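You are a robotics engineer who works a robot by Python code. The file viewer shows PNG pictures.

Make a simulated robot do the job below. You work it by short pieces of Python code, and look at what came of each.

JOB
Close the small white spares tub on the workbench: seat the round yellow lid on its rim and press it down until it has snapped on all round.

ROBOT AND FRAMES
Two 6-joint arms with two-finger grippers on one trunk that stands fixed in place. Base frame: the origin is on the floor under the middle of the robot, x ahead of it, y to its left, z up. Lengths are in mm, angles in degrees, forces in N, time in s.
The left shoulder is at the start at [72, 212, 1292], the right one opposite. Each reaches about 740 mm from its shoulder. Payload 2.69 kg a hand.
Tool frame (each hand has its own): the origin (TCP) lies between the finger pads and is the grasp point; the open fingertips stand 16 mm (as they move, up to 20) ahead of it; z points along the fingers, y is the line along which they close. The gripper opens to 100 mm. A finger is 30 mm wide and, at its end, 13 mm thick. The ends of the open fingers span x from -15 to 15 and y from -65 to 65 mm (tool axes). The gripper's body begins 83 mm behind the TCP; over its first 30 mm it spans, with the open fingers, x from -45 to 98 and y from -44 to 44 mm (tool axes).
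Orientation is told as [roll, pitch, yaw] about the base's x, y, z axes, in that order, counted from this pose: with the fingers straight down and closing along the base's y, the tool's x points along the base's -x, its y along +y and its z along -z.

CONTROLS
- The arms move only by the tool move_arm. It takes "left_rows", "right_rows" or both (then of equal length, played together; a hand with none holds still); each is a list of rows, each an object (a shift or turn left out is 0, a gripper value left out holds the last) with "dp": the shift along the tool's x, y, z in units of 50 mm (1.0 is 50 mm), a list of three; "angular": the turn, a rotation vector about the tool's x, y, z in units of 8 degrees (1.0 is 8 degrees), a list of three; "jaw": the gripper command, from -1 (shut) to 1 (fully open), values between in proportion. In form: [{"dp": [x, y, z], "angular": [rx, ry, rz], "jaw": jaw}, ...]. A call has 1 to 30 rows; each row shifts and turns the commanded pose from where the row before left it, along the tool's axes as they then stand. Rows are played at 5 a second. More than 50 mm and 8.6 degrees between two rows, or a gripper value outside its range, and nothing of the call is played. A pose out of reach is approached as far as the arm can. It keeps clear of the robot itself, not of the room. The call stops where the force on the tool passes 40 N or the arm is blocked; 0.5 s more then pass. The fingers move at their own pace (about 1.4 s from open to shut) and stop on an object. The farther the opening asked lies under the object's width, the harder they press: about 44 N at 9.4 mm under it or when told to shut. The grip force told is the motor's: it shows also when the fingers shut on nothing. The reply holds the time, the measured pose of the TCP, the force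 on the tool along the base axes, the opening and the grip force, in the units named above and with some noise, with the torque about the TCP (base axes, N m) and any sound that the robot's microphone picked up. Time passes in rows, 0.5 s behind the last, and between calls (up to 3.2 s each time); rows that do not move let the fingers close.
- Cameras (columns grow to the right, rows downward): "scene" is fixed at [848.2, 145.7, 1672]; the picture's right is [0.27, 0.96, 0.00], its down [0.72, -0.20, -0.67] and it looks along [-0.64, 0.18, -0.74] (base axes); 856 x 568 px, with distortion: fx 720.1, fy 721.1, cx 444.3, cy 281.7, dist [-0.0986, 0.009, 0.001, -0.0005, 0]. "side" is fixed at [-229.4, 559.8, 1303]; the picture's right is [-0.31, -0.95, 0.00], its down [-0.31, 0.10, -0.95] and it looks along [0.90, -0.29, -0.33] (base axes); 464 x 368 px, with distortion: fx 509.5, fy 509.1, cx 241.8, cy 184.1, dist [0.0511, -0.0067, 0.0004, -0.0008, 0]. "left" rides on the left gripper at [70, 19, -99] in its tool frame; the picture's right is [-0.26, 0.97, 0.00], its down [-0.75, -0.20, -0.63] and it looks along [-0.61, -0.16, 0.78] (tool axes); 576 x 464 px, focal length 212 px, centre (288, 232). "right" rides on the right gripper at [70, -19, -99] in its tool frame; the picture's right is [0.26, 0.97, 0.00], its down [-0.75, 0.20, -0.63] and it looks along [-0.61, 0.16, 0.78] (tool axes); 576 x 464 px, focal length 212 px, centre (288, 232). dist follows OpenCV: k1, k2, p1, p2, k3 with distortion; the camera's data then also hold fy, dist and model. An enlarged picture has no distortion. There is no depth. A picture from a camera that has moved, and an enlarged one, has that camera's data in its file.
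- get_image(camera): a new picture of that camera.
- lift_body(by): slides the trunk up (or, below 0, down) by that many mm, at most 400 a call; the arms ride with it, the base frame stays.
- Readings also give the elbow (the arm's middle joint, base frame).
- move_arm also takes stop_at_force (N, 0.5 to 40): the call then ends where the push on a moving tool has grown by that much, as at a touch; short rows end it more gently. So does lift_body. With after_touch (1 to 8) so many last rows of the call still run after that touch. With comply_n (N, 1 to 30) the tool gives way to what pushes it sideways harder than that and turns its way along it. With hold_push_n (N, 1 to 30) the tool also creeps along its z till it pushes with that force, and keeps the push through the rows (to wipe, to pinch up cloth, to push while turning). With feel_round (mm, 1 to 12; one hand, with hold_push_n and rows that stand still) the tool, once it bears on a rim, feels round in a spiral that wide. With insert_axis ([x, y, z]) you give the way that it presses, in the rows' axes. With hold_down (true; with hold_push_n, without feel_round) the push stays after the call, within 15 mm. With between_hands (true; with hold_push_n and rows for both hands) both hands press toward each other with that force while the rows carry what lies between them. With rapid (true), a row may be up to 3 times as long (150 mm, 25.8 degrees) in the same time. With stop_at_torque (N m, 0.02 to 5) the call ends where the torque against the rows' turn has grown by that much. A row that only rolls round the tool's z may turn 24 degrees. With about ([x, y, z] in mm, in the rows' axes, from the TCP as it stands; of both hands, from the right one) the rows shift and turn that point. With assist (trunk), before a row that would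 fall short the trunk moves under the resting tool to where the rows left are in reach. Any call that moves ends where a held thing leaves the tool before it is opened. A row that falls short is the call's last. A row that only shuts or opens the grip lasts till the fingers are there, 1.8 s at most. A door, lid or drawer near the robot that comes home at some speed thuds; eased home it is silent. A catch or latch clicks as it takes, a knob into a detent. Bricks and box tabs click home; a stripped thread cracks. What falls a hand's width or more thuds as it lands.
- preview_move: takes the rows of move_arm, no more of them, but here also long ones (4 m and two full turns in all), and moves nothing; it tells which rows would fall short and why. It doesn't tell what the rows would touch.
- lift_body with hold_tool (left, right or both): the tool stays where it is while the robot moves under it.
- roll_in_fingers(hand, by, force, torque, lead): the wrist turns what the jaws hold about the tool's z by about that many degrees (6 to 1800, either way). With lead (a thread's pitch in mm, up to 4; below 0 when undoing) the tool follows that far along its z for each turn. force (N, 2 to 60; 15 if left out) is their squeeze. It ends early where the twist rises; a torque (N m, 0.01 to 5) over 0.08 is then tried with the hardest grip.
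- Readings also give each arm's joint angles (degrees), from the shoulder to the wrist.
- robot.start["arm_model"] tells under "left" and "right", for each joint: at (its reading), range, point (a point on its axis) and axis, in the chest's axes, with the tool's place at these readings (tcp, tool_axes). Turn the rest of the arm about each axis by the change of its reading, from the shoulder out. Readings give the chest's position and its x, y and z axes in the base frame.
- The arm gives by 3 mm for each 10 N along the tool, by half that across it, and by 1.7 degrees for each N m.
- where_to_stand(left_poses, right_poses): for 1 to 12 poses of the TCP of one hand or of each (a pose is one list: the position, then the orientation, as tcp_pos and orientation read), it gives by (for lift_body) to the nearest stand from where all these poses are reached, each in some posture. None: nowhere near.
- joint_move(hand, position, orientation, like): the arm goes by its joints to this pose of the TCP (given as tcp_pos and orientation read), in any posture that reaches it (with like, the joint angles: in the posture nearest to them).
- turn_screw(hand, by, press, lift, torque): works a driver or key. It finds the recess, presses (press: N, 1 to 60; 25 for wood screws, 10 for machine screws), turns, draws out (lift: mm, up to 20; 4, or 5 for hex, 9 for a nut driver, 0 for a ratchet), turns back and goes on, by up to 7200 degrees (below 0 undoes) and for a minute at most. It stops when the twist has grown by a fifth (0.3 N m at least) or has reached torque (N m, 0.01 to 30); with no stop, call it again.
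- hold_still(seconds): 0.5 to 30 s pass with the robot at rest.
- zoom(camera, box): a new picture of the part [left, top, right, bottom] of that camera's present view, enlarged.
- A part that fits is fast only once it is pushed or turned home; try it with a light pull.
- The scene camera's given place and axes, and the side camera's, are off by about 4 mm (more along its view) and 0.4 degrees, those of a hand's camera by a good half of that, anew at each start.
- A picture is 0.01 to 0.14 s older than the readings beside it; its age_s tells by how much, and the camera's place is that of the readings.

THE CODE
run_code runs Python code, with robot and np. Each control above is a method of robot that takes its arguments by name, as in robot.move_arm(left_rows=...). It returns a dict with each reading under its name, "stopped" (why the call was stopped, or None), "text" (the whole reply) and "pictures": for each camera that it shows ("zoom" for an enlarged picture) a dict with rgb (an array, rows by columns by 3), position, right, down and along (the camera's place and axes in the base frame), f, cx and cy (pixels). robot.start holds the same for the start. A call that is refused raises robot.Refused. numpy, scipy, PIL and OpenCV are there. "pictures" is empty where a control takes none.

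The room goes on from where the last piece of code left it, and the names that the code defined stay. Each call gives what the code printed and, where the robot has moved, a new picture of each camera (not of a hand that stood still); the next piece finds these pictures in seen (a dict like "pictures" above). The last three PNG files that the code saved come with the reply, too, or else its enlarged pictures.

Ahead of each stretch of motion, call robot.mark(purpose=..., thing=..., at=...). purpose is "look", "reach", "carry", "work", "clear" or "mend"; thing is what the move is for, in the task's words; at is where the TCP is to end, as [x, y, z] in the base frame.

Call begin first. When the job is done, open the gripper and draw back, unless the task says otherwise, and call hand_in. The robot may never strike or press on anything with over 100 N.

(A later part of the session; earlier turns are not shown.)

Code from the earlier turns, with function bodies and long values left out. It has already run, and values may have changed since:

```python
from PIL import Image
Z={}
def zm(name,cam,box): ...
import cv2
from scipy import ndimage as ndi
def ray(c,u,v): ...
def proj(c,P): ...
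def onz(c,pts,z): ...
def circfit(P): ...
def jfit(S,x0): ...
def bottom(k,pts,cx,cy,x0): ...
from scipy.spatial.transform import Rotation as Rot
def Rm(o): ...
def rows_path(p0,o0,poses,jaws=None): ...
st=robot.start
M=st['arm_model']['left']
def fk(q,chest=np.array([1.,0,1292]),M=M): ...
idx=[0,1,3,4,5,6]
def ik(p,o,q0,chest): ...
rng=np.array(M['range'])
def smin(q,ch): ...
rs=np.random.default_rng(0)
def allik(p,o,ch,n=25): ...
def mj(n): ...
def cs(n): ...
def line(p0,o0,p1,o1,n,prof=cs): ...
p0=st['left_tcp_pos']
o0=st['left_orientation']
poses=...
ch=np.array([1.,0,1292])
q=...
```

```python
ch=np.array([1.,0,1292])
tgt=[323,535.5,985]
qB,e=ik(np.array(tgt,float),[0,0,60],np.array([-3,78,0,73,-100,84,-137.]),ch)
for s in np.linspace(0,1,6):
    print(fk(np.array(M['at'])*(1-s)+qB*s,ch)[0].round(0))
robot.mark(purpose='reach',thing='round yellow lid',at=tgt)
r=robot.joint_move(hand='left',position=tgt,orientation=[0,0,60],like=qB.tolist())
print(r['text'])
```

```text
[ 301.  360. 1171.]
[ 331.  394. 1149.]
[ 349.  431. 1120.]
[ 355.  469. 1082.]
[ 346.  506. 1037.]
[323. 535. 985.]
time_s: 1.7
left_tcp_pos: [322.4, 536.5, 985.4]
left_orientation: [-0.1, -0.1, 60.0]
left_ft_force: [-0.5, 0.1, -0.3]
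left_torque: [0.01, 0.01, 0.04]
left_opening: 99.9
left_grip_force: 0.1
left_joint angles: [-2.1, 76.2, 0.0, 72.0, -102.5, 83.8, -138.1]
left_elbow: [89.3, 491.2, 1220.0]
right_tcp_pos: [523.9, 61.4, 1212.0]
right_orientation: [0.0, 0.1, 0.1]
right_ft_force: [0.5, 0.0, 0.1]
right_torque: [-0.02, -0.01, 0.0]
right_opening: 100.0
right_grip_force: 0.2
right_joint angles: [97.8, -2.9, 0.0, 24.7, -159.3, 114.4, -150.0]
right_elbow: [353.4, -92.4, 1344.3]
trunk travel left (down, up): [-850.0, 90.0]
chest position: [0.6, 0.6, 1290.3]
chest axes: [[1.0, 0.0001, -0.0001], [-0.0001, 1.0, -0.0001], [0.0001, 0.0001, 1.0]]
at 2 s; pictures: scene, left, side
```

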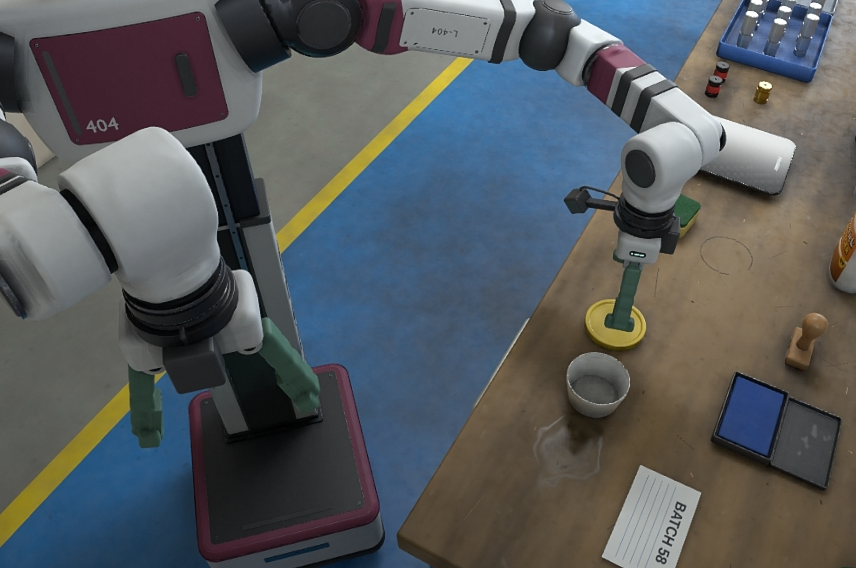

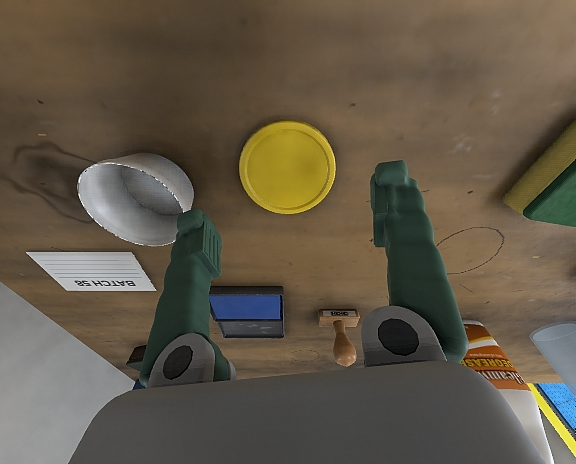

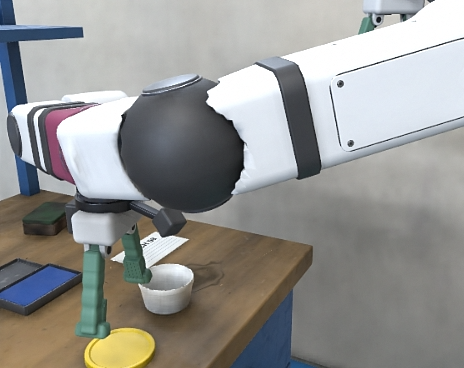

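```python
a=zm('l1_lid','left',[220,110,355,222])
b=zm('l1_tub','left',[68,143,203,252])
c=zm('s1','scene',[560,255,680,360])
for z in (a,b): print({k:v for k,v in z.items() if k!='rgb'})
```

```text
{'position': array([ 270.8,  484.2, 1083.3]), 'right': array([-7.091e-01,  7.051e-01, -6.000e-04]), 'down': array([0.5476, 0.5513, 0.6295]), 'along': array([ 0.4441,  0.4461, -0.777 ]), 'f': 879.7, 'cx': 290.1, 'cy': 505.4, 'age_s': 0.023}
{'position': array([ 270.8,  484.2, 1083.3]), 'right': array([-7.091e-01,  7.051e-01, -6.000e-04]), 'down': array([0.5476, 0.5513, 0.6295]), 'along': array([ 0.4441,  0.4461, -0.777 ]), 'f': 903.9, 'cx': 937.2, 'cy': 378.9, 'age_s': 0.023}
at 2 s; pictures: l1_lid.png, l1_tub.png, s1.png
```

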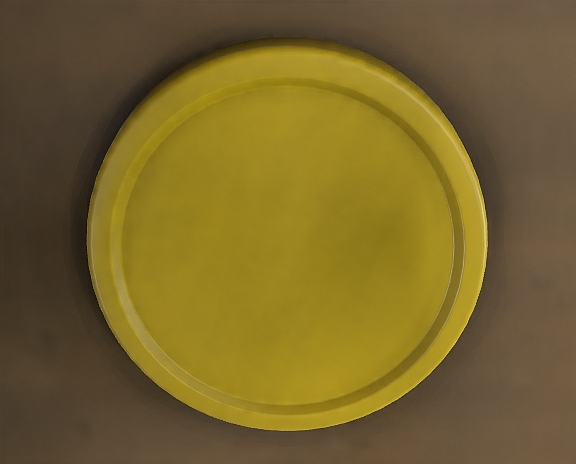

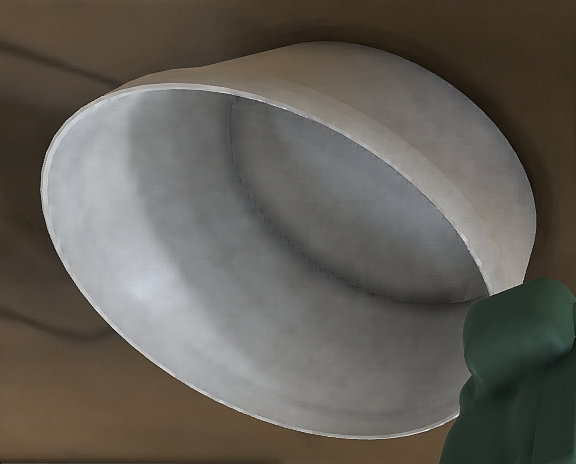

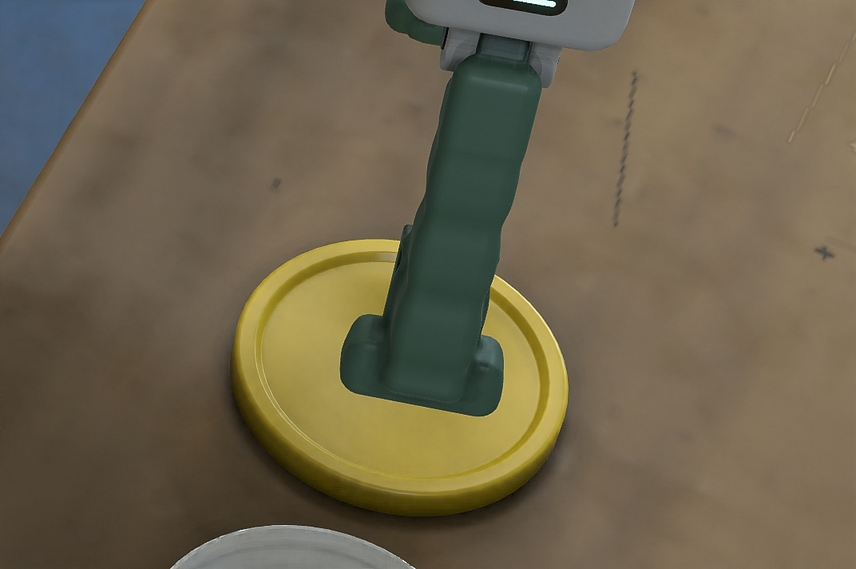

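```python
def refine(k,pts,chan,sign=0,w=5):
    # move each point along the outline's normal to the strongest edge
    im=Z[k]['rgb'].astype(float); g=ndi.gaussian_filter(chan(im),0.8)
    pts=np.array(pts,float); e=cv2.fitEllipse(pts.astype(np.float32))
    (cx,cy),(A,B),ang=e; th=np.radians(ang); Rr=np.array([[np.cos(th),-np.sin(th)],[np.sin(th),np.cos(th)]])
    out=[]
    for p in pts:
        l=Rr.T@(p-[cx,cy]); n=Rr@(l/np.array([A*A,B*B])); n/=np.linalg.norm(n)
        s=np.arange(-w,w+.01,.25); v=ndi.map_coordinates(g,[p[1]+s*n[1],p[0]+s*n[0]],order=1)
        d=np.gradient(v); i=np.argmin(d); out.append(p+s[i]*n)
    return np.array(out)
yel=lambda im:(im[...,0]+im[...,1])/2-im[...,2]
gray=lambda im:im.mean(2)
lid_far=[(87,240),(95,290),(120,342),(160,387),(220,420),(288,431),(350,422),(410,391),(455,341),(480,290),(488,240)]
lid_far=refine('l1_lid',lid_far,yel)
tub1=refine('l1_tub',[(41,190),(50,145),(85,105),(130,87),(180,83),(240,91),(310,115),(380,156),(440,210),(480,262),(450,421),(410,434),(360,439),(300,431),(230,407),(160,367),(100,313),(58,252)],lambda im:im[...,2],w=3)
for z in (906,908,910,912): print('lid',z,np.round(circfit(onz(Z['l1_lid'],lid_far,z)),2))
for z in (938,940,942,944): print('tub',z,np.round(circfit(onz(Z['l1_tub'],tub1,z)),2))
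lid_near=[(110,165),(150,102),(200,60),(250,41),(290,38),(340,45),(400,73),(450,122)]
lid_near=refine('l1_lid',lid_near,yel)
for z in (900,902,904): print('lid bottom',z,np.round(circfit(onz(Z['l1_lid'],lid_near,z)),2))
tb=[(310,42),(350,43),(400,57),(450,86),(495,125),(525,170),(536,215)]
for z in (899,901,903): print('tub bottom',z,np.round(circfit(onz(Z['l1_tub'],tb,z)),2))
zm('l1_f1','left',[150,195,250,290])
zm('l1_f2','left',[345,150,455,255])
zm('l1_f3','left',[130,295,470,400])
```

```text
lid 906 [3.2636e+02 5.3899e+02 4.2130e+01 5.0000e-02]
lid 908 [3.2573e+02 5.3837e+02 4.1660e+01 5.0000e-02]
lid 910 [3.2510e+02 5.3775e+02 4.1180e+01 5.0000e-02]
lid 912 [3.2448e+02 5.3713e+02 4.0710e+01 5.0000e-02]
tub 938 [4.2650e+02 4.6345e+02 3.9560e+01 2.6000e-01]
tub 940 [4.2435e+02 4.6373e+02 3.9010e+01 2.6000e-01]
tub 942 [4.2221e+02 4.6402e+02 3.8470e+01 2.5000e-01]
tub 944 [4.2007e+02 4.6430e+02 3.7920e+01 2.5000e-01]
lid bottom 900 [3.2472e+02 5.3845e+02 4.0770e+01 3.3000e-01]
lid bottom 902 [3.2413e+02 5.3786e+02 4.0320e+01 3.3000e-01]
lid bottom 904 [3.2354e+02 5.3726e+02 3.9880e+01 3.2000e-01]
tub bottom 899 [4.2505e+02 4.6391e+02 3.2580e+01 1.3000e-01]
tub bottom 901 [4.2338e+02 4.6413e+02 3.2220e+01 1.3000e-01]
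tub bottom 903 [4.2170e+02 4.6435e+02 3.1870e+01 1.3000e-01]
at 2 s; pictures: l1_f1.png, l1_f2.png, l1_f3.png
```

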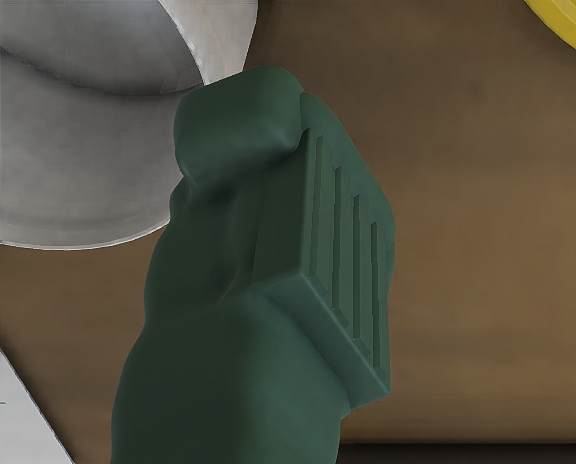

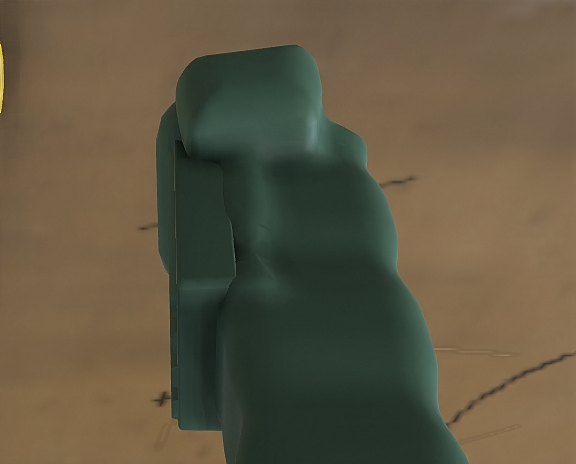

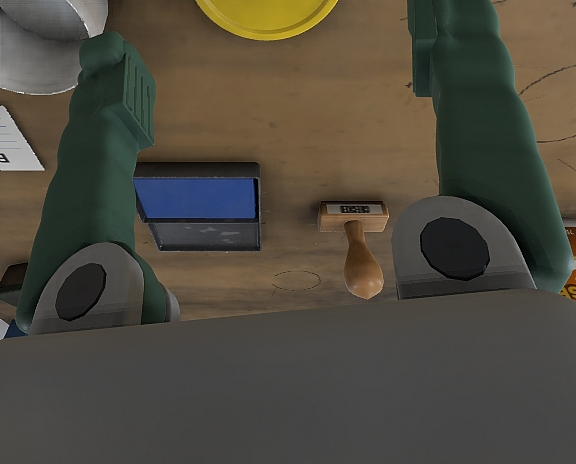

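```python
tp=np.array(r['left_tcp_pos']);Rt=Rm(r['left_orientation'])
def tool2base(P): return tp+np.atleast_2d(P)@Rt.T
def tray(k,u,v):
    c=Z[k];return Rt.T@(c['position']-tp),Rt.T@ray(c,u,v)
print(tray('l1_f3',81,291)[0])
for nm,k,u,v in (('pinL','l1_f3',81,291),('pinR','l1_f3',454,248),('tipL in','l1_f1',290,70),('tipL out','l1_f1',182,97),('tipR in','l1_f2',186,60),('tipR out','l1_f2',308,45),('padL','l1_f1',302,272),('padR','l1_f2',178,287),('padL far','l1_f1',388,393),('padR far','l1_f2',180,428)):
    o,d=tray(k,u,v)
    print(nm,[ (o+d*(x-o[0])/d[0]).round(1).tolist() for x in (15,10,-10)])
zm('d1','side',[65,215,165,350])
def overlay(k,sets,name=None):
    im=Z[k]['rgb'].copy()
    for P,col in sets:
        for u,v in proj(Z[k],P): cv2.circle(im,(int(round(u*8)),int(round(v*8))),10,col,-1,cv2.LINE_AA,3)
    Image.fromarray(im).save((name or k)+'_ov.png')
box=tool2base([[x,y,16] for x in (-15,0,15) for y in (-65,-52,52,65)]+[[0,-60,z] for z in (0,-20,-40,-60)]+[[0,60,z] for z in (0,-20,-40,-60)])
overlay('s1',[(box,(255,0,0))]);overlay('d1',[(box,(255,0,0))]);overlay('l1_f1',[(box,(255,0,0))])
```

```text
[ 70.92215269  18.36579865 -98.05613544]
pinL [[15.0, -28.6, -74.4], [10.0, -32.8, -72.3], [-10.0, -49.5, -63.9]]
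pinR [[15.0, 30.6, -74.4], [10.0, 31.7, -72.3], [-10.0, 36.0, -63.9]]
tipL in [[15.0, -53.0, 14.2], [10.0, -59.4, 24.3], [-10.0, -84.9, 64.4]]
tipL out [[15.0, -68.5, 14.0], [10.0, -76.3, 24.0], [-10.0, -107.4, 64.0]]
tipR in [[15.0, 55.0, 18.1], [10.0, 58.3, 28.5], [-10.0, 71.3, 70.1]]
tipR out [[15.0, 68.0, 14.3], [10.0, 72.5, 24.3], [-10.0, 90.2, 64.5]]
padL [[15.0, -37.0, -27.2], [10.0, -42.0, -20.8], [-10.0, -61.8, 4.5]]
padR [[15.0, 40.0, -27.0], [10.0, 42.0, -20.6], [-10.0, 49.7, 4.8]]
padL far [[15.0, -23.5, -44.6], [10.0, -27.2, -39.8], [-10.0, -42.2, -20.7]]
padR far [[15.0, 34.8, -44.4], [10.0, 36.2, -39.6], [-10.0, 42.1, -20.4]]
at 2 s; pictures: s1_ov.png, d1_ov.png, l1_f1_ov.png
```

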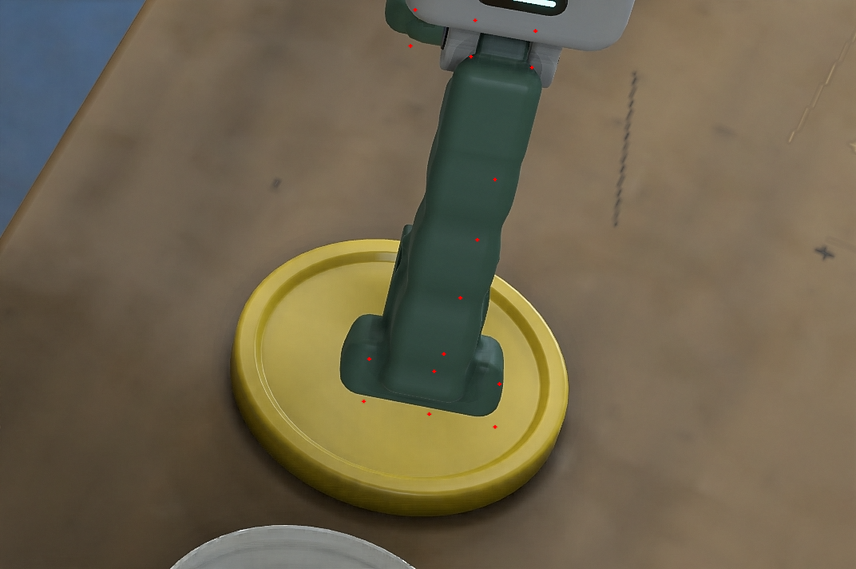

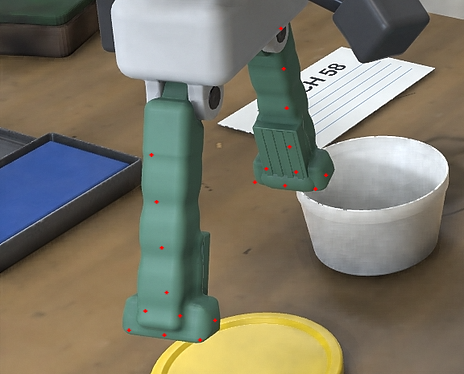

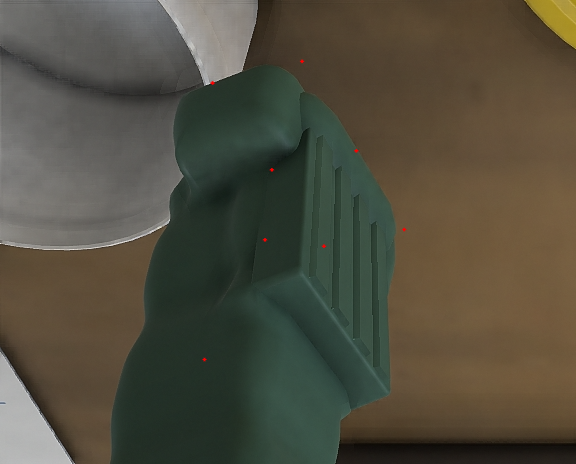

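```python
def show(r):
    print({k:r[k] for k in ('stopped','time_s','left_tcp_pos','left_orientation','left_ft_force','left_torque','left_opening','left_grip_force')})
    for l in r['text'].split('\n'):
        if not l.startswith(('left_','right_','chest','trunk','time_s')): print('  >',l)
G=[324.9,537.5,921.0];O=[0,0,60]
robot.mark(purpose='reach',thing='round yellow lid',at=G)
poses=line(tgt,O,G,O,7)
r=robot.move_arm(left_rows=rows_path(tgt,O,poses))
show(r)
```

```text
{'stopped': None, 'time_s': 3.4, 'left_tcp_pos': [325.8, 538.1, 921.3], 'left_orientation': [0.0, 0.0, 60.0], 'left_ft_force': [0.0, 0.5, -0.3], 'left_torque': [-0.02, -0.02, -0.01], 'left_opening': 99.9, 'left_grip_force': 0.0}
  > left joints allow a turn about the tool's z of: [20.0, -310.0]
at 3 s; pictures: scene, left, side
```

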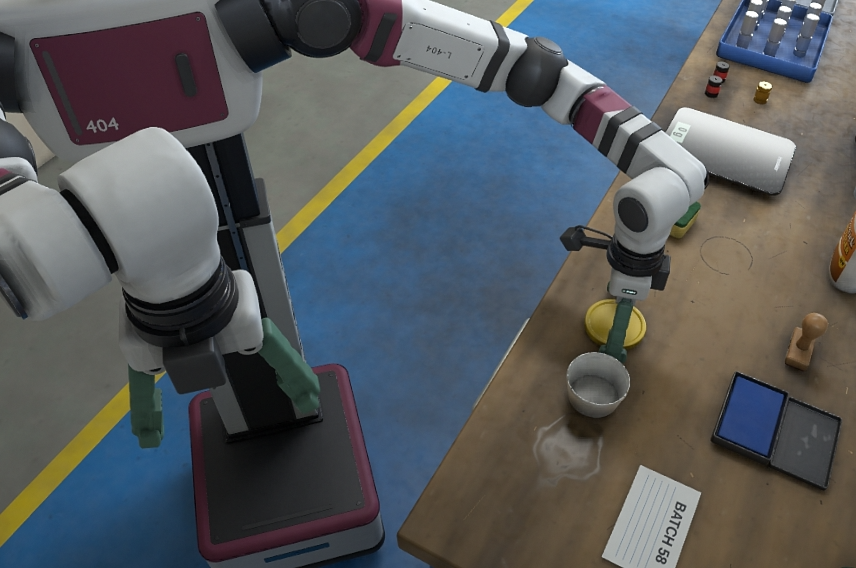

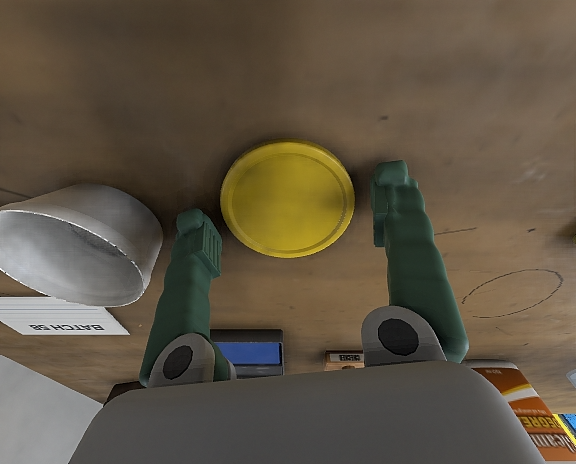

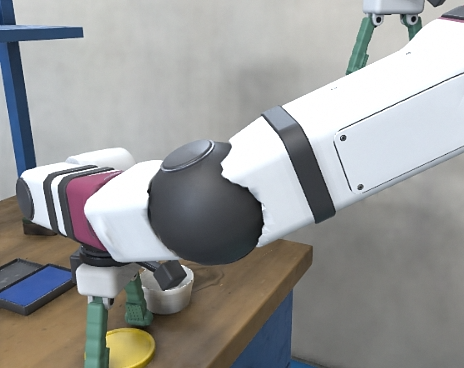

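```python
a=zm('l2_lid','left',[200,125,375,270])
b=zm('l2_tub','left',[0,175,175,315])
def circ3(c,rad,n=60,a0=0,a1=360):
    t=np.radians(np.linspace(a0,a1,n)); return np.c_[c[0]+rad*np.cos(t),c[1]+rad*np.sin(t),np.full(n,c[2])]
# far half of the lid's top edge, as seen from the camera (azimuth 45 +-85)
pts=refine('l2_lid',proj(a,circ3([325.1,537.7,910],41.2,25,-35,125)),yel,w=9)
for z in (908,909,910,911,912): print('lid',z,np.round(circfit(onz(a,pts,z)),2),np.round(circfit(onz(Z['l1_lid'],lid_far,z)),2))
overlay('l2_tub',[(circ3([422.2,464,942],38.5),(255,0,0))])
overlay('l2_lid',[(circ3([325.1,537.7,910],41.2),(255,0,0)),(circ3([325.1,537.7,901],41.6),(0,0,255))])
print(a['position'])
```

```text
lid 908 [3.2609e+02 5.3979e+02 4.1870e+01 5.0000e-02] [3.2573e+02 5.3837e+02 4.1660e+01 5.0000e-02]
lid 909 [3.2562e+02 5.3932e+02 4.1500e+01 5.0000e-02] [3.2542e+02 5.3806e+02 4.1420e+01 5.0000e-02]
lid 910 [3.2515e+02 5.3885e+02 4.1130e+01 5.0000e-02] [3.2510e+02 5.3775e+02 4.1180e+01 5.0000e-02]
lid 911 [3.2468e+02 5.3838e+02 4.0760e+01 5.0000e-02] [3.2479e+02 5.3744e+02 4.0950e+01 5.0000e-02]
lid 912 [3.2421e+02 5.3791e+02 4.0390e+01 5.0000e-02] [3.2448e+02 5.3713e+02 4.0710e+01 5.0000e-02]
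[ 272.7  486.8 1021.2]
at 3 s; pictures: l2_tub.png, l2_tub_ov.png, l2_lid_ov.png
```

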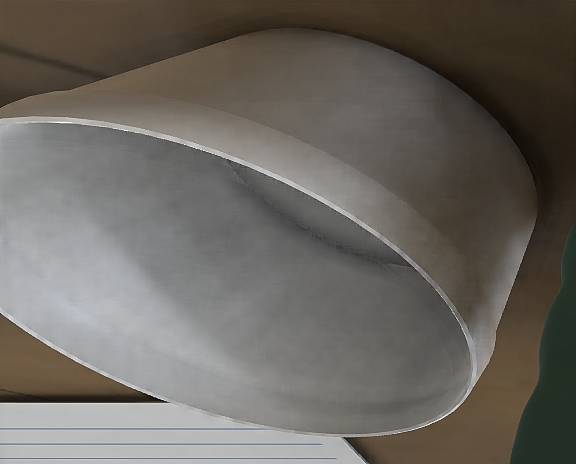

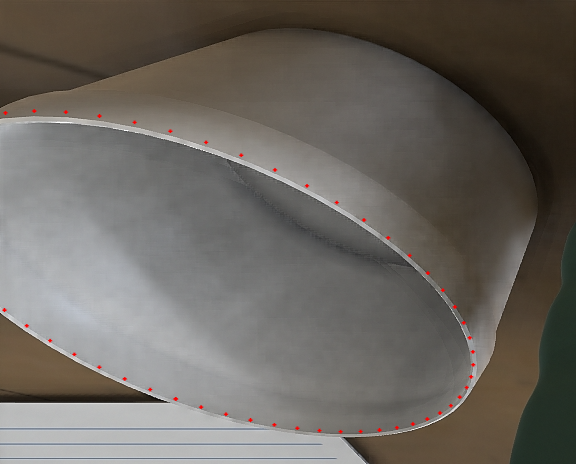

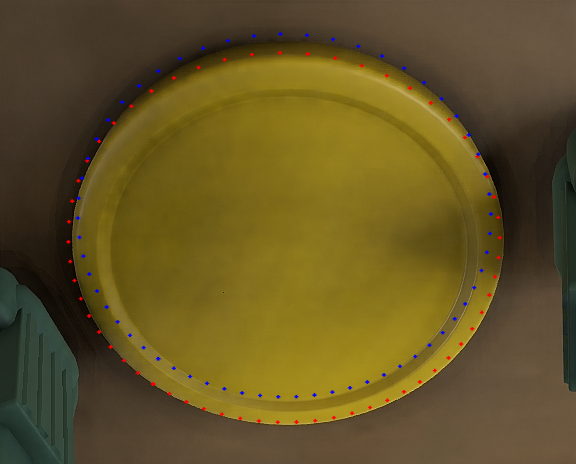

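```python
robot.mark(purpose='reach',thing='round yellow lid',at=G)
r=robot.move_arm(left_rows=[{'jaw':0.54},{'jaw':0.54}])
show(r)
a=zm('l3_lid','left',[190,120,395,285])
```

```text
{'stopped': None, 'time_s': 4.9, 'left_tcp_pos': [326.3, 536.6, 926.7], 'left_orientation': [0.7, -0.3, 59.8], 'left_ft_force': [2.8, -0.2, 11.6], 'left_torque': [0.18, 0.4, -0.04], 'left_opening': 78.3, 'left_grip_force': 6.4}
  > left joints allow a turn about the tool's z of: [20.0, -310.0]
at 5 s; pictures: scene, left, side, l3_lid.png
```

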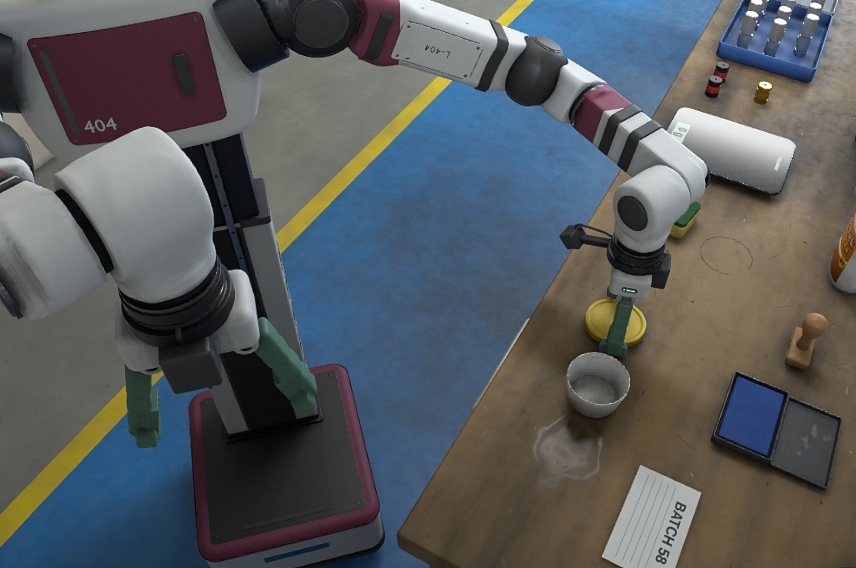

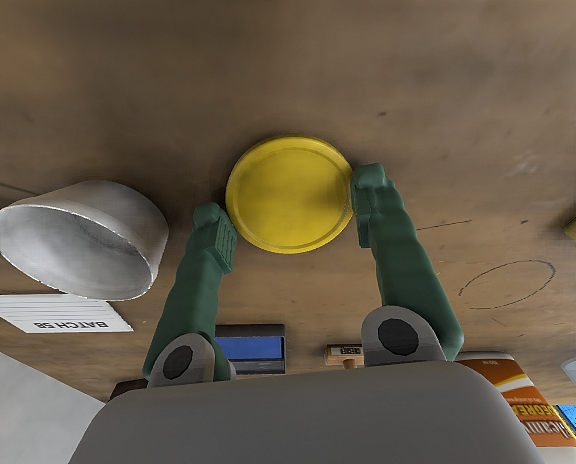

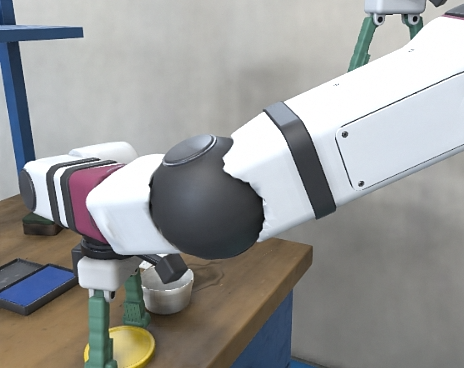

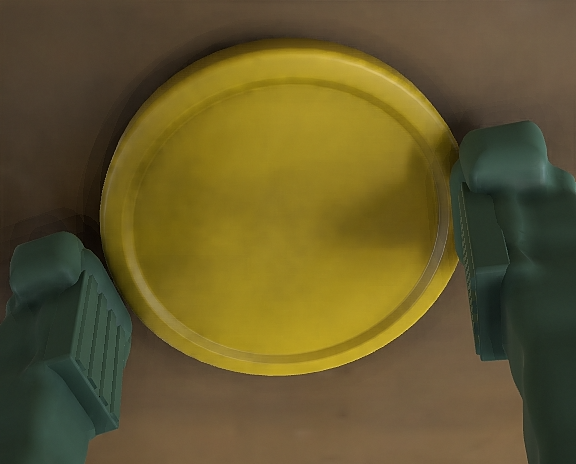

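```python
print(r['text'])
tp=np.array(r['left_tcp_pos']);Rt=Rm(r['left_orientation'])
pts=refine('l3_lid',[(135,320),(170,348),(220,369),(275,376),(330,369),(390,343),(440,296),(101,220),(104,255)],yel,w=5)
for z in (908,909,910,911,912): print('lid',z,np.round(circfit(onz(Z['l3_lid'],pts,z)),2))
print(Z['l3_lid']['position'])
zm('l3_f2','left',[335,150,410,250])
zm('l3_f1','left',[180,185,260,280])
zm('d3','side',[70,290,170,368])
```

```text
time_s: 4.9
left_tcp_pos: [326.3, 536.6, 926.7]
left_orientation: [0.7, -0.3, 59.8]
left_ft_force: [2.8, -0.2, 11.6]
left_mean force: [1.54, 0.0, 6.01]
left_torque: [0.18, 0.4, -0.04]
left_opening: 78.3
left_grip_force: 6.4
left_joint angles: [1.5, 66.5, 0.0, 64.8, -112.6, 81.7, -142.9]
left_elbow: [102.2, 475.8, 1177.6]
right_tcp_pos: [522.6, 59.0, 1211.3]
right_orientation: [0.1, 0.1, 0.1]
right_ft_force: [-0.1, 0.0, 0.0]
right_mean force: [0.01, 0.03, 0.07]
right_torque: [0.01, -0.04, 0.02]
right_opening: 100.0
right_grip_force: 0.0
right_joint angles: [97.7, -3.0, 0.0, 24.9, -159.3, 114.6, -150.1]
right_elbow: [351.9, -96.4, 1342.5]
left joints allow a turn about the tool's z of: [20.0, -310.0]
trunk travel left (down, up): [-850.0, 90.0]
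chest position: [0.2, -2.1, 1290.1]
chest axes: [[1.0, -0.0004, 0.0002], [0.0004, 1.0, 0.0017], [-0.0002, -0.0017, 1.0]]
lid 908 [3.2714e+02 5.4050e+02 4.1540e+01 1.7000e-01]
lid 909 [3.2670e+02 5.4003e+02 4.1190e+01 1.7000e-01]
lid 910 [3.2626e+02 5.3956e+02 4.0840e+01 1.7000e-01]
lid 911 [3.2582e+02 5.3908e+02 4.0480e+01 1.7000e-01]
lid 912 [3.2538e+02 5.3861e+02 4.0130e+01 1.6000e-01]
[ 275.3  484.7 1025.7]
at 5 s; pictures: l3_f2.png, l3_f1.png, d3.png
```

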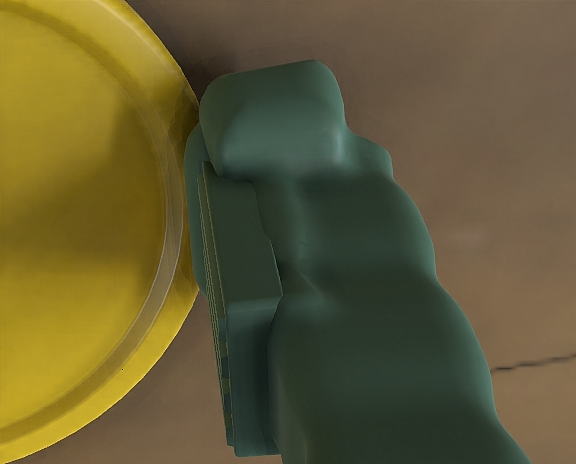

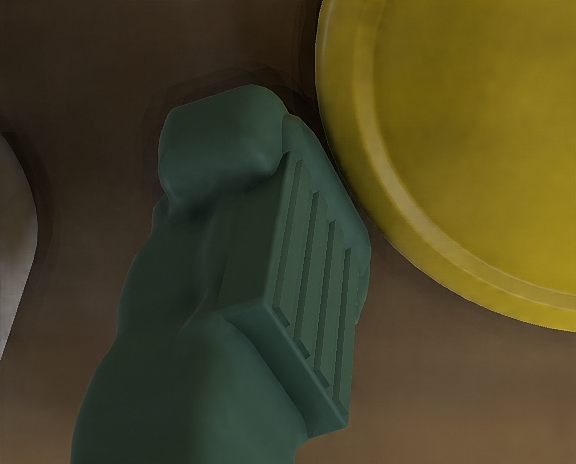

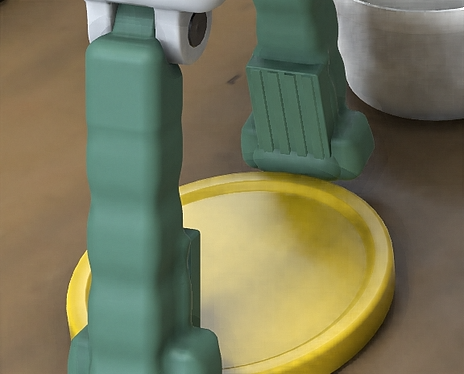

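```python
zm('s3','scene',[570,290,670,370])
```

```text
at 5 s; pictures: s3.png
```

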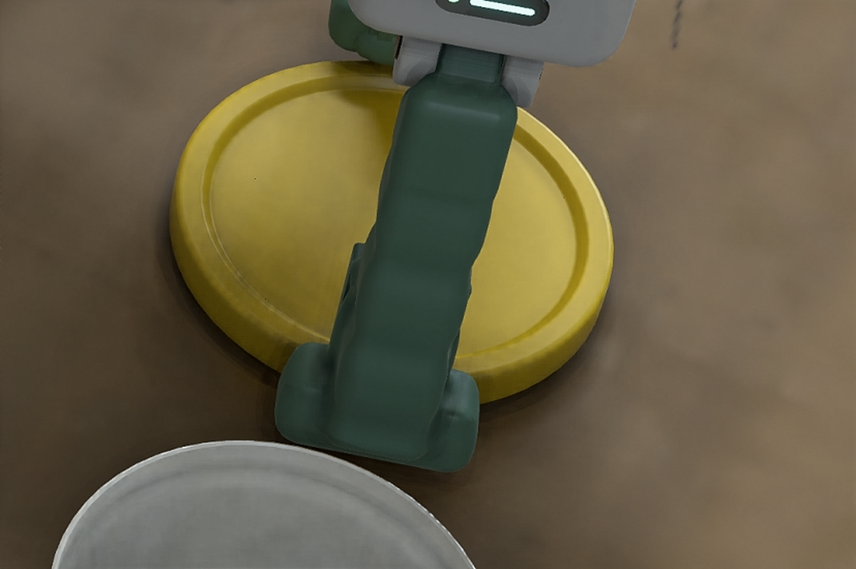

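```python
def cam_in_tool(k):
    # nominal mounting, free of reading noise
    c=dict(Z[k]); 
    rt=np.array([-0.2588,0.9659,0]); al=np.array([-0.608,-0.163,0.777]); al/=np.linalg.norm(al); dn=np.cross(al,rt)
    c.update(position=np.array([70.,19,-99]),right=rt,down=dn,along=al); return c
print(Rt.T@Z['l3_f1']['along'],Rt.T@Z['l3_f1']['right'],Rt.T@(Z['l3_f1']['position']-tp))
def tx(k,u,v,x):
    c=cam_in_tool(k);d=ray(c,u,v);o=c['position'];return (o+d*(x-o[0])/d[0]).round(1)
print('open  pad top',tx('l1_f1',302,272,10),tx('l1_f2',178,287,10),'pad end',tx('l1_f1',309,129,10),tx('l1_f2',176,140,10))
print('now   pad top',tx('l3_f1',266,302,10),tx('l3_f2',228,303,10),'pad end',tx('l3_f1',290,152,10),tx('l3_f2',205,162,10))
for x in (14,15,16,17): print(x,'tip',tx('l3_f1',265,88,x),tx('l3_f1',172,110,x),tx('l3_f2',215,78,x),tx('l3_f2',322,62,x))
c=cam_in_tool('l3_lid')
for z in (15,16,17,18,19): print('lid in tool',z,np.round(circfit(onz(c,pts,z)),2))
g=robot.get_image(camera='left');print(g['text'])
zm('rf','right',[150,150,225,225]);zm('rf2','right',[345,198,420,285])
zm('rf3','scene',[115,390,185,455])
```

```text
[-0.60981043 -0.16188335  0.77588378] [-2.56378017e-01  9.66580007e-01  2.50955073e-04] [ 69.99055255  19.18391533 -99.14085912]
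open  pad top [ 10.  -40.7 -23.1] [ 10.   41.9 -23.1] pad end [ 10.  -49.3   4.5] [10.  50.2  4.7]
now   pad top [ 10.  -34.2 -22.1] [ 10.   35.8 -21.1] pad end [ 10.  -39.2   6.3] [10.  40.2  6.2]
14 tip [ 14.  -43.6  16.9] [ 14.  -57.2  17.1] [14.  44.7 18.8] [14.  56.5 16. ]
15 tip [ 15.  -42.5  14.8] [ 15.  -55.8  15.1] [15.  44.2 16.7] [15.  55.8 14. ]
16 tip [ 16.  -41.4  12.8] [ 16.  -54.4  13. ] [16.  43.8 14.6] [16.  55.2 11.9]
17 tip [ 17.  -40.3  10.7] [ 17.  -53.1  10.9] [17.  43.3 12.5] [17.  54.5  9.9]
lid in tool 15 [-0.88  1.01 40.01  0.21]
lid in tool 16 [-1.5   0.85 40.36  0.21]
lid in tool 17 [-2.13  0.69 40.71  0.21]
lid in tool 18 [-2.75  0.53 41.06  0.21]
lid in tool 19 [-3.37  0.38 41.41  0.22]
taken
at 5 s; pictures: rf.png, rf2.png, rf3.png
```

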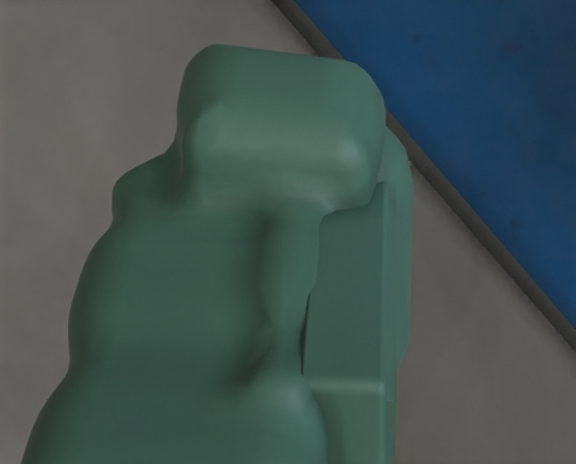

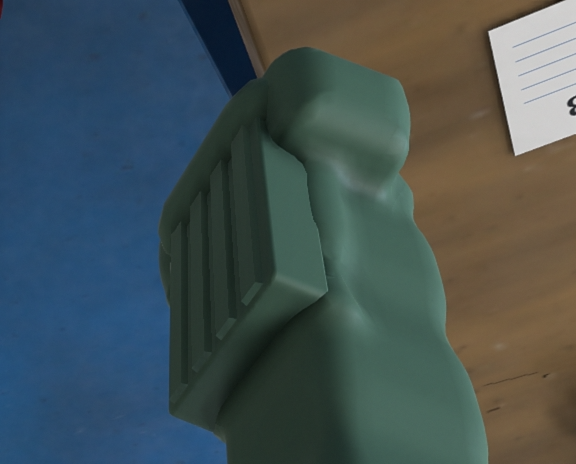

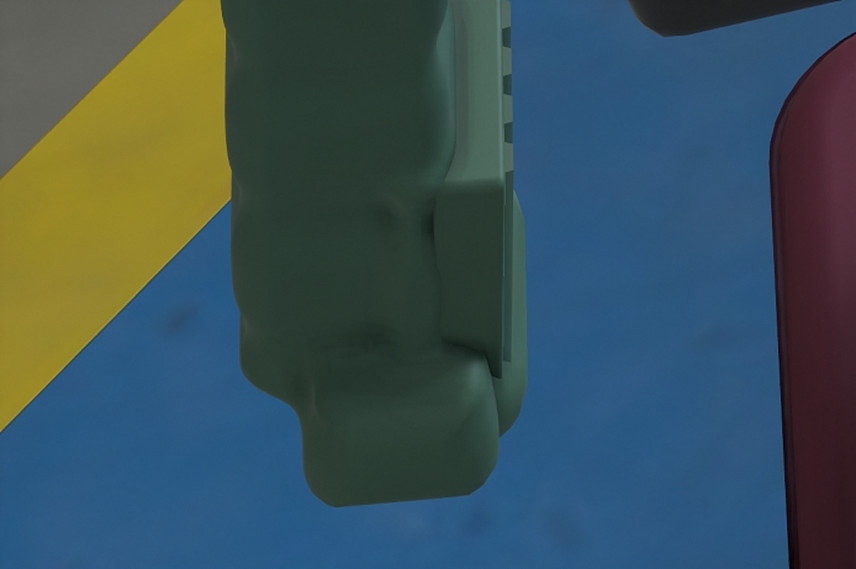

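```python
robot.mark(purpose='mend',thing='round yellow lid',at=[325.3,538,918.5])
r=robot.move_arm(left_rows=[{'jaw':0.82}]);show(r)
r=robot.move_arm(left_rows=[{'dp':[0,0,0.02]}]*7,stop_at_force=2.0);show(r)
a=zm('l4_lid','left',[190,120,395,285])
zm('d4','side',[70,290,170,368])
```

```text
{'stopped': None, 'time_s': 6.8, 'left_tcp_pos': [327.5, 538.4, 927.0], 'left_orientation': [1.0, -0.3, 59.9], 'left_ft_force': [0.2, -0.3, -0.4], 'left_torque': [0.0, 0.01, 0.02], 'left_opening': 90.7, 'left_grip_force': 0.2}
  > left joints allow a turn about the tool's z of: [30.0, -310.0]
{'stopped': "stopped in row 2 (left hand): the force on the tool changed by as much as was asked; the commanded pose now lies on the row's line, as far along as the tool got", 'time_s': 7.7, 'left_tcp_pos': [325.3, 537.4, 924.0], 'left_orientation': [0.3, 0.0, 59.8], 'left_ft_force': [-0.4, 0.2, -0.7], 'left_torque': [0.01, -0.02, 0.0], 'left_opening': 90.7, 'left_grip_force': 0.0}
  > left joints allow a turn about the tool's z of: [30.0, -310.0]
  > stopped in row 2 (left hand): the force on the tool changed by as much as was asked; the commanded pose now lies on the row's line, as far along as the tool got
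at 8 s; pictures: scene, left, side, l4_lid.png, d4.png
```

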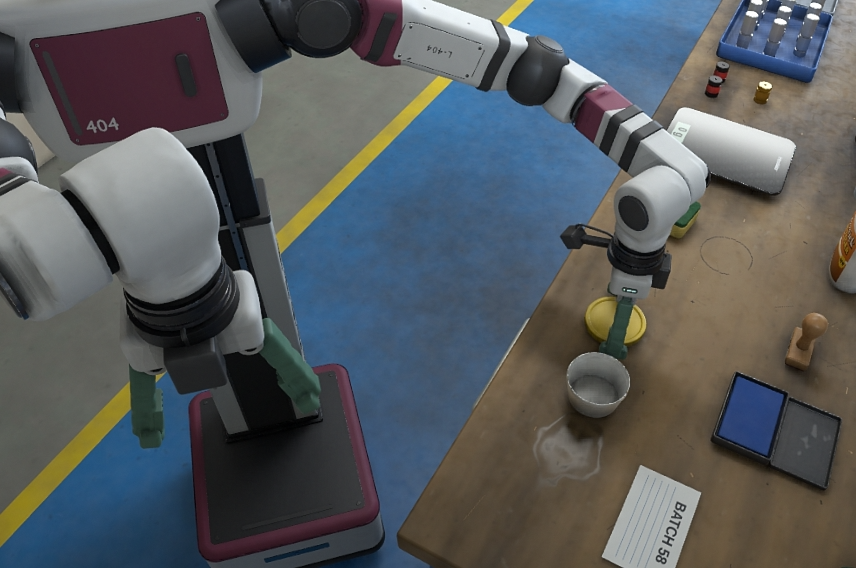

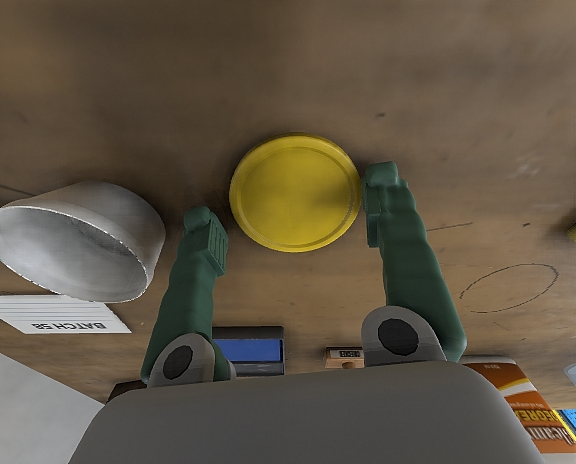

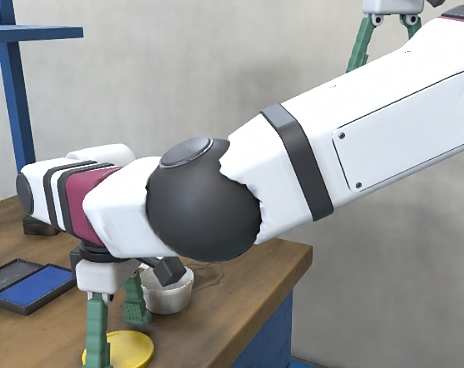

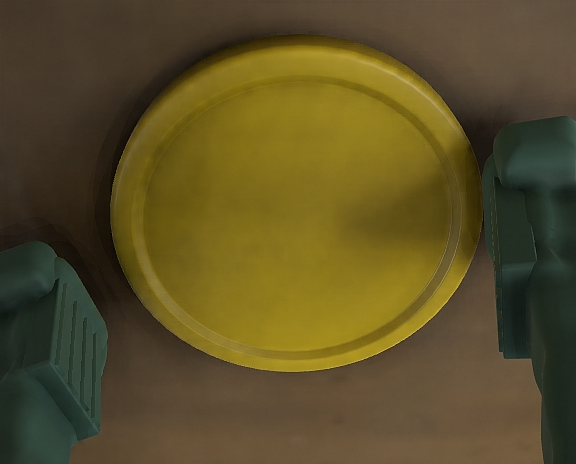

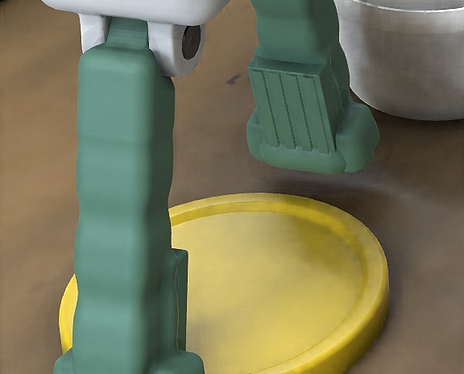

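```python
print(r['text'])
tp=np.array(r['left_tcp_pos']);Rt=Rm(r['left_orientation'])
pts=refine('l4_lid',[(110,210),(118,260),(145,310),(190,348),(240,367),(290,372),(350,364),(410,337),(455,292),(478,245)],yel,w=5)
for z in (908,909,910,911,912): print('lid',z,np.round(circfit(onz(Z['l4_lid'],pts,z)),2))
c=cam_in_tool('l4_lid')
for z in (12,13,14,15,16,17): print('lid in tool',z,np.round(circfit(onz(c,pts,z)),2))
print(Z['l4_lid']['position'])
s=zm('s4','scene',[570,285,670,370])
overlay('s4',[(circ3([321.8,534.7,910],41.1),(255,0,0))])
overlay('d4',[(circ3([318.2,536.5,910],41.1),(255,0,0))])
zm('l4_f2','left',[335,150,410,250])
```

```text
time_s: 7.7
left_tcp_pos: [325.3, 537.4, 924.0]
left_orientation: [0.3, 0.0, 59.8]
left_ft_force: [-0.4, 0.2, -0.7]
left_torque: [0.01, -0.02, 0.0]
left_opening: 90.7
left_grip_force: 0.0
left_joint angles: [1.0, 66.6, 0.0, 65.1, -112.2, 81.4, -142.9]
left_elbow: [102.8, 474.3, 1177.8]
right_tcp_pos: [524.2, 61.5, 1211.4]
right_orientation: [0.0, 0.2, 0.1]
right_ft_force: [1.2, 0.2, -0.9]
right_torque: [0.02, -0.01, -0.01]
right_opening: 100.0
right_grip_force: 0.2
right_joint angles: [98.0, -3.0, 0.0, 24.3, -159.2, 114.3, -150.1]
right_elbow: [349.0, -95.2, 1345.0]
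left joints allow a turn about the tool's z of: [30.0, -310.0]
trunk travel left (down, up): [-848.0, 92.0]
chest position: [0.1, -0.1, 1290.3]
chest axes: [[1.0, 0.0, -0.0003], [0.0, 1.0, -0.0003], [0.0003, 0.0003, 1.0]]
stopped in row 2 (left hand): the force on the tool changed by as much as was asked; the commanded pose now lies on the row's line, as far along as the tool got
lid 908 [3.2125e+02 5.4019e+02 4.1240e+01 4.0000e-02]
lid 909 [3.2085e+02 5.3972e+02 4.0880e+01 4.0000e-02]
lid 910 [3.2044e+02 5.3925e+02 4.0520e+01 4.0000e-02]
lid 911 [3.2004e+02 5.3878e+02 4.0160e+01 4.0000e-02]
lid 912 [3.1963e+02 5.3831e+02 3.9810e+01 4.0000e-02]
lid in tool 12 [ 2.12  5.28 39.6   0.04]
lid in tool 13 [ 1.51  5.15 39.95  0.04]
lid in tool 14 [9.000e-01 5.030e+00 4.031e+01 4.000e-02]
lid in tool 15 [2.800e-01 4.910e+00 4.067e+01 4.000e-02]
lid in tool 16 [-3.300e-01  4.780e+00  4.102e+01  4.000e-02]
lid in tool 17 [-9.400e-01  4.660e+00  4.138e+01  4.000e-02]
[ 274.3  485.7 1023.5]
at 8 s; pictures: s4_ov.png, d4_ov.png, l4_f2.png
```

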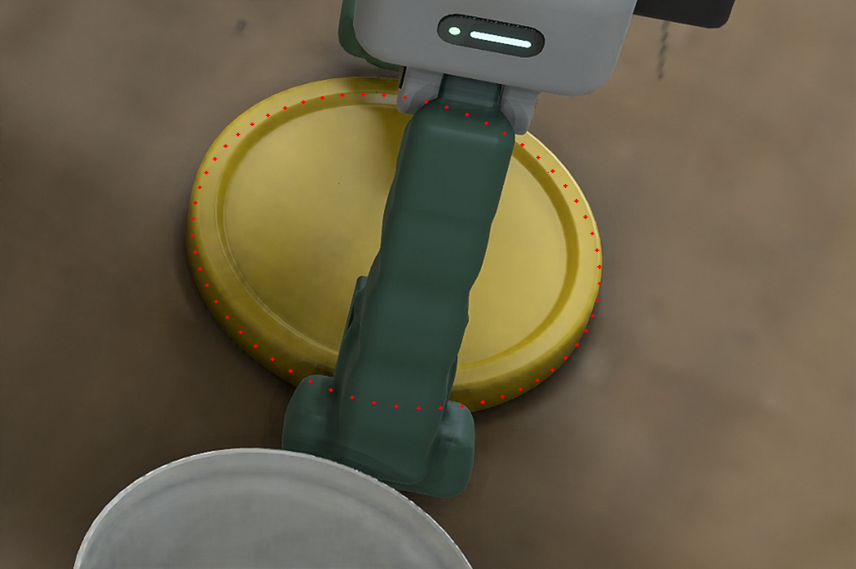

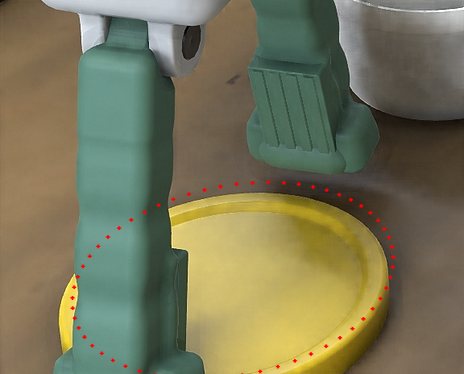

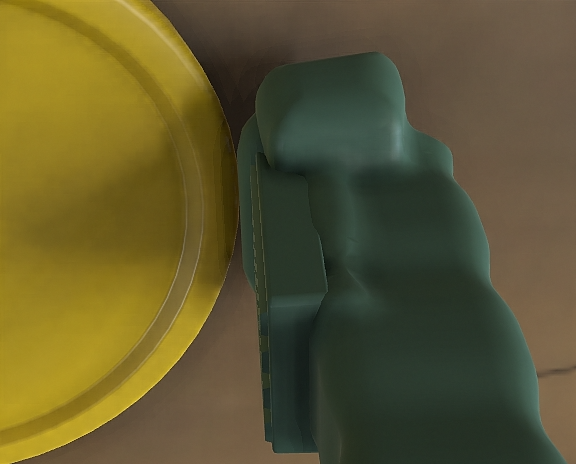

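```python
r=robot.hold_still(seconds=0.5);show(r)
a=zm('l5_lid','left',[190,120,395,285])
pts=refine('l5_lid',[(110,210),(118,260),(145,310),(190,348),(240,367),(290,372),(350,364),(410,337),(455,292),(478,245)],yel,w=9)
for z in (908,909,910): print('lid',z,np.round(circfit(onz(a,pts,z)),2))
c=cam_in_tool('l5_lid')
for z in (13,14,15,16,17): print('lid in tool',z,np.round(circfit(onz(c,pts,z)),2))
print(a['position'])
```

```text
{'stopped': None, 'time_s': 8.2, 'left_tcp_pos': [325.1, 536.9, 924.0], 'left_orientation': [0.3, 0.0, 59.8], 'left_ft_force': [-0.4, -0.3, 1.1], 'left_torque': [-0.02, 0.02, 0.0], 'left_opening': 90.7, 'left_grip_force': 0.4}
lid 908 [3.2118e+02 5.4009e+02 4.1270e+01 6.0000e-02]
lid 909 [3.2077e+02 5.3962e+02 4.0910e+01 6.0000e-02]
lid 910 [3.2036e+02 5.3914e+02 4.0560e+01 6.0000e-02]
lid in tool 13 [1.16e+00 5.25e+00 4.00e+01 3.00e-02]
lid in tool 14 [5.500e-01 5.130e+00 4.036e+01 3.000e-02]
lid in tool 15 [-7.000e-02  5.010e+00  4.071e+01  3.000e-02]
lid in tool 16 [-6.800e-01  4.880e+00  4.107e+01  3.000e-02]
lid in tool 17 [-1.290e+00  4.760e+00  4.143e+01  3.000e-02]
[ 274.1  485.3 1023.5]
at 8 s; pictures: scene, side, l5_lid.png
```

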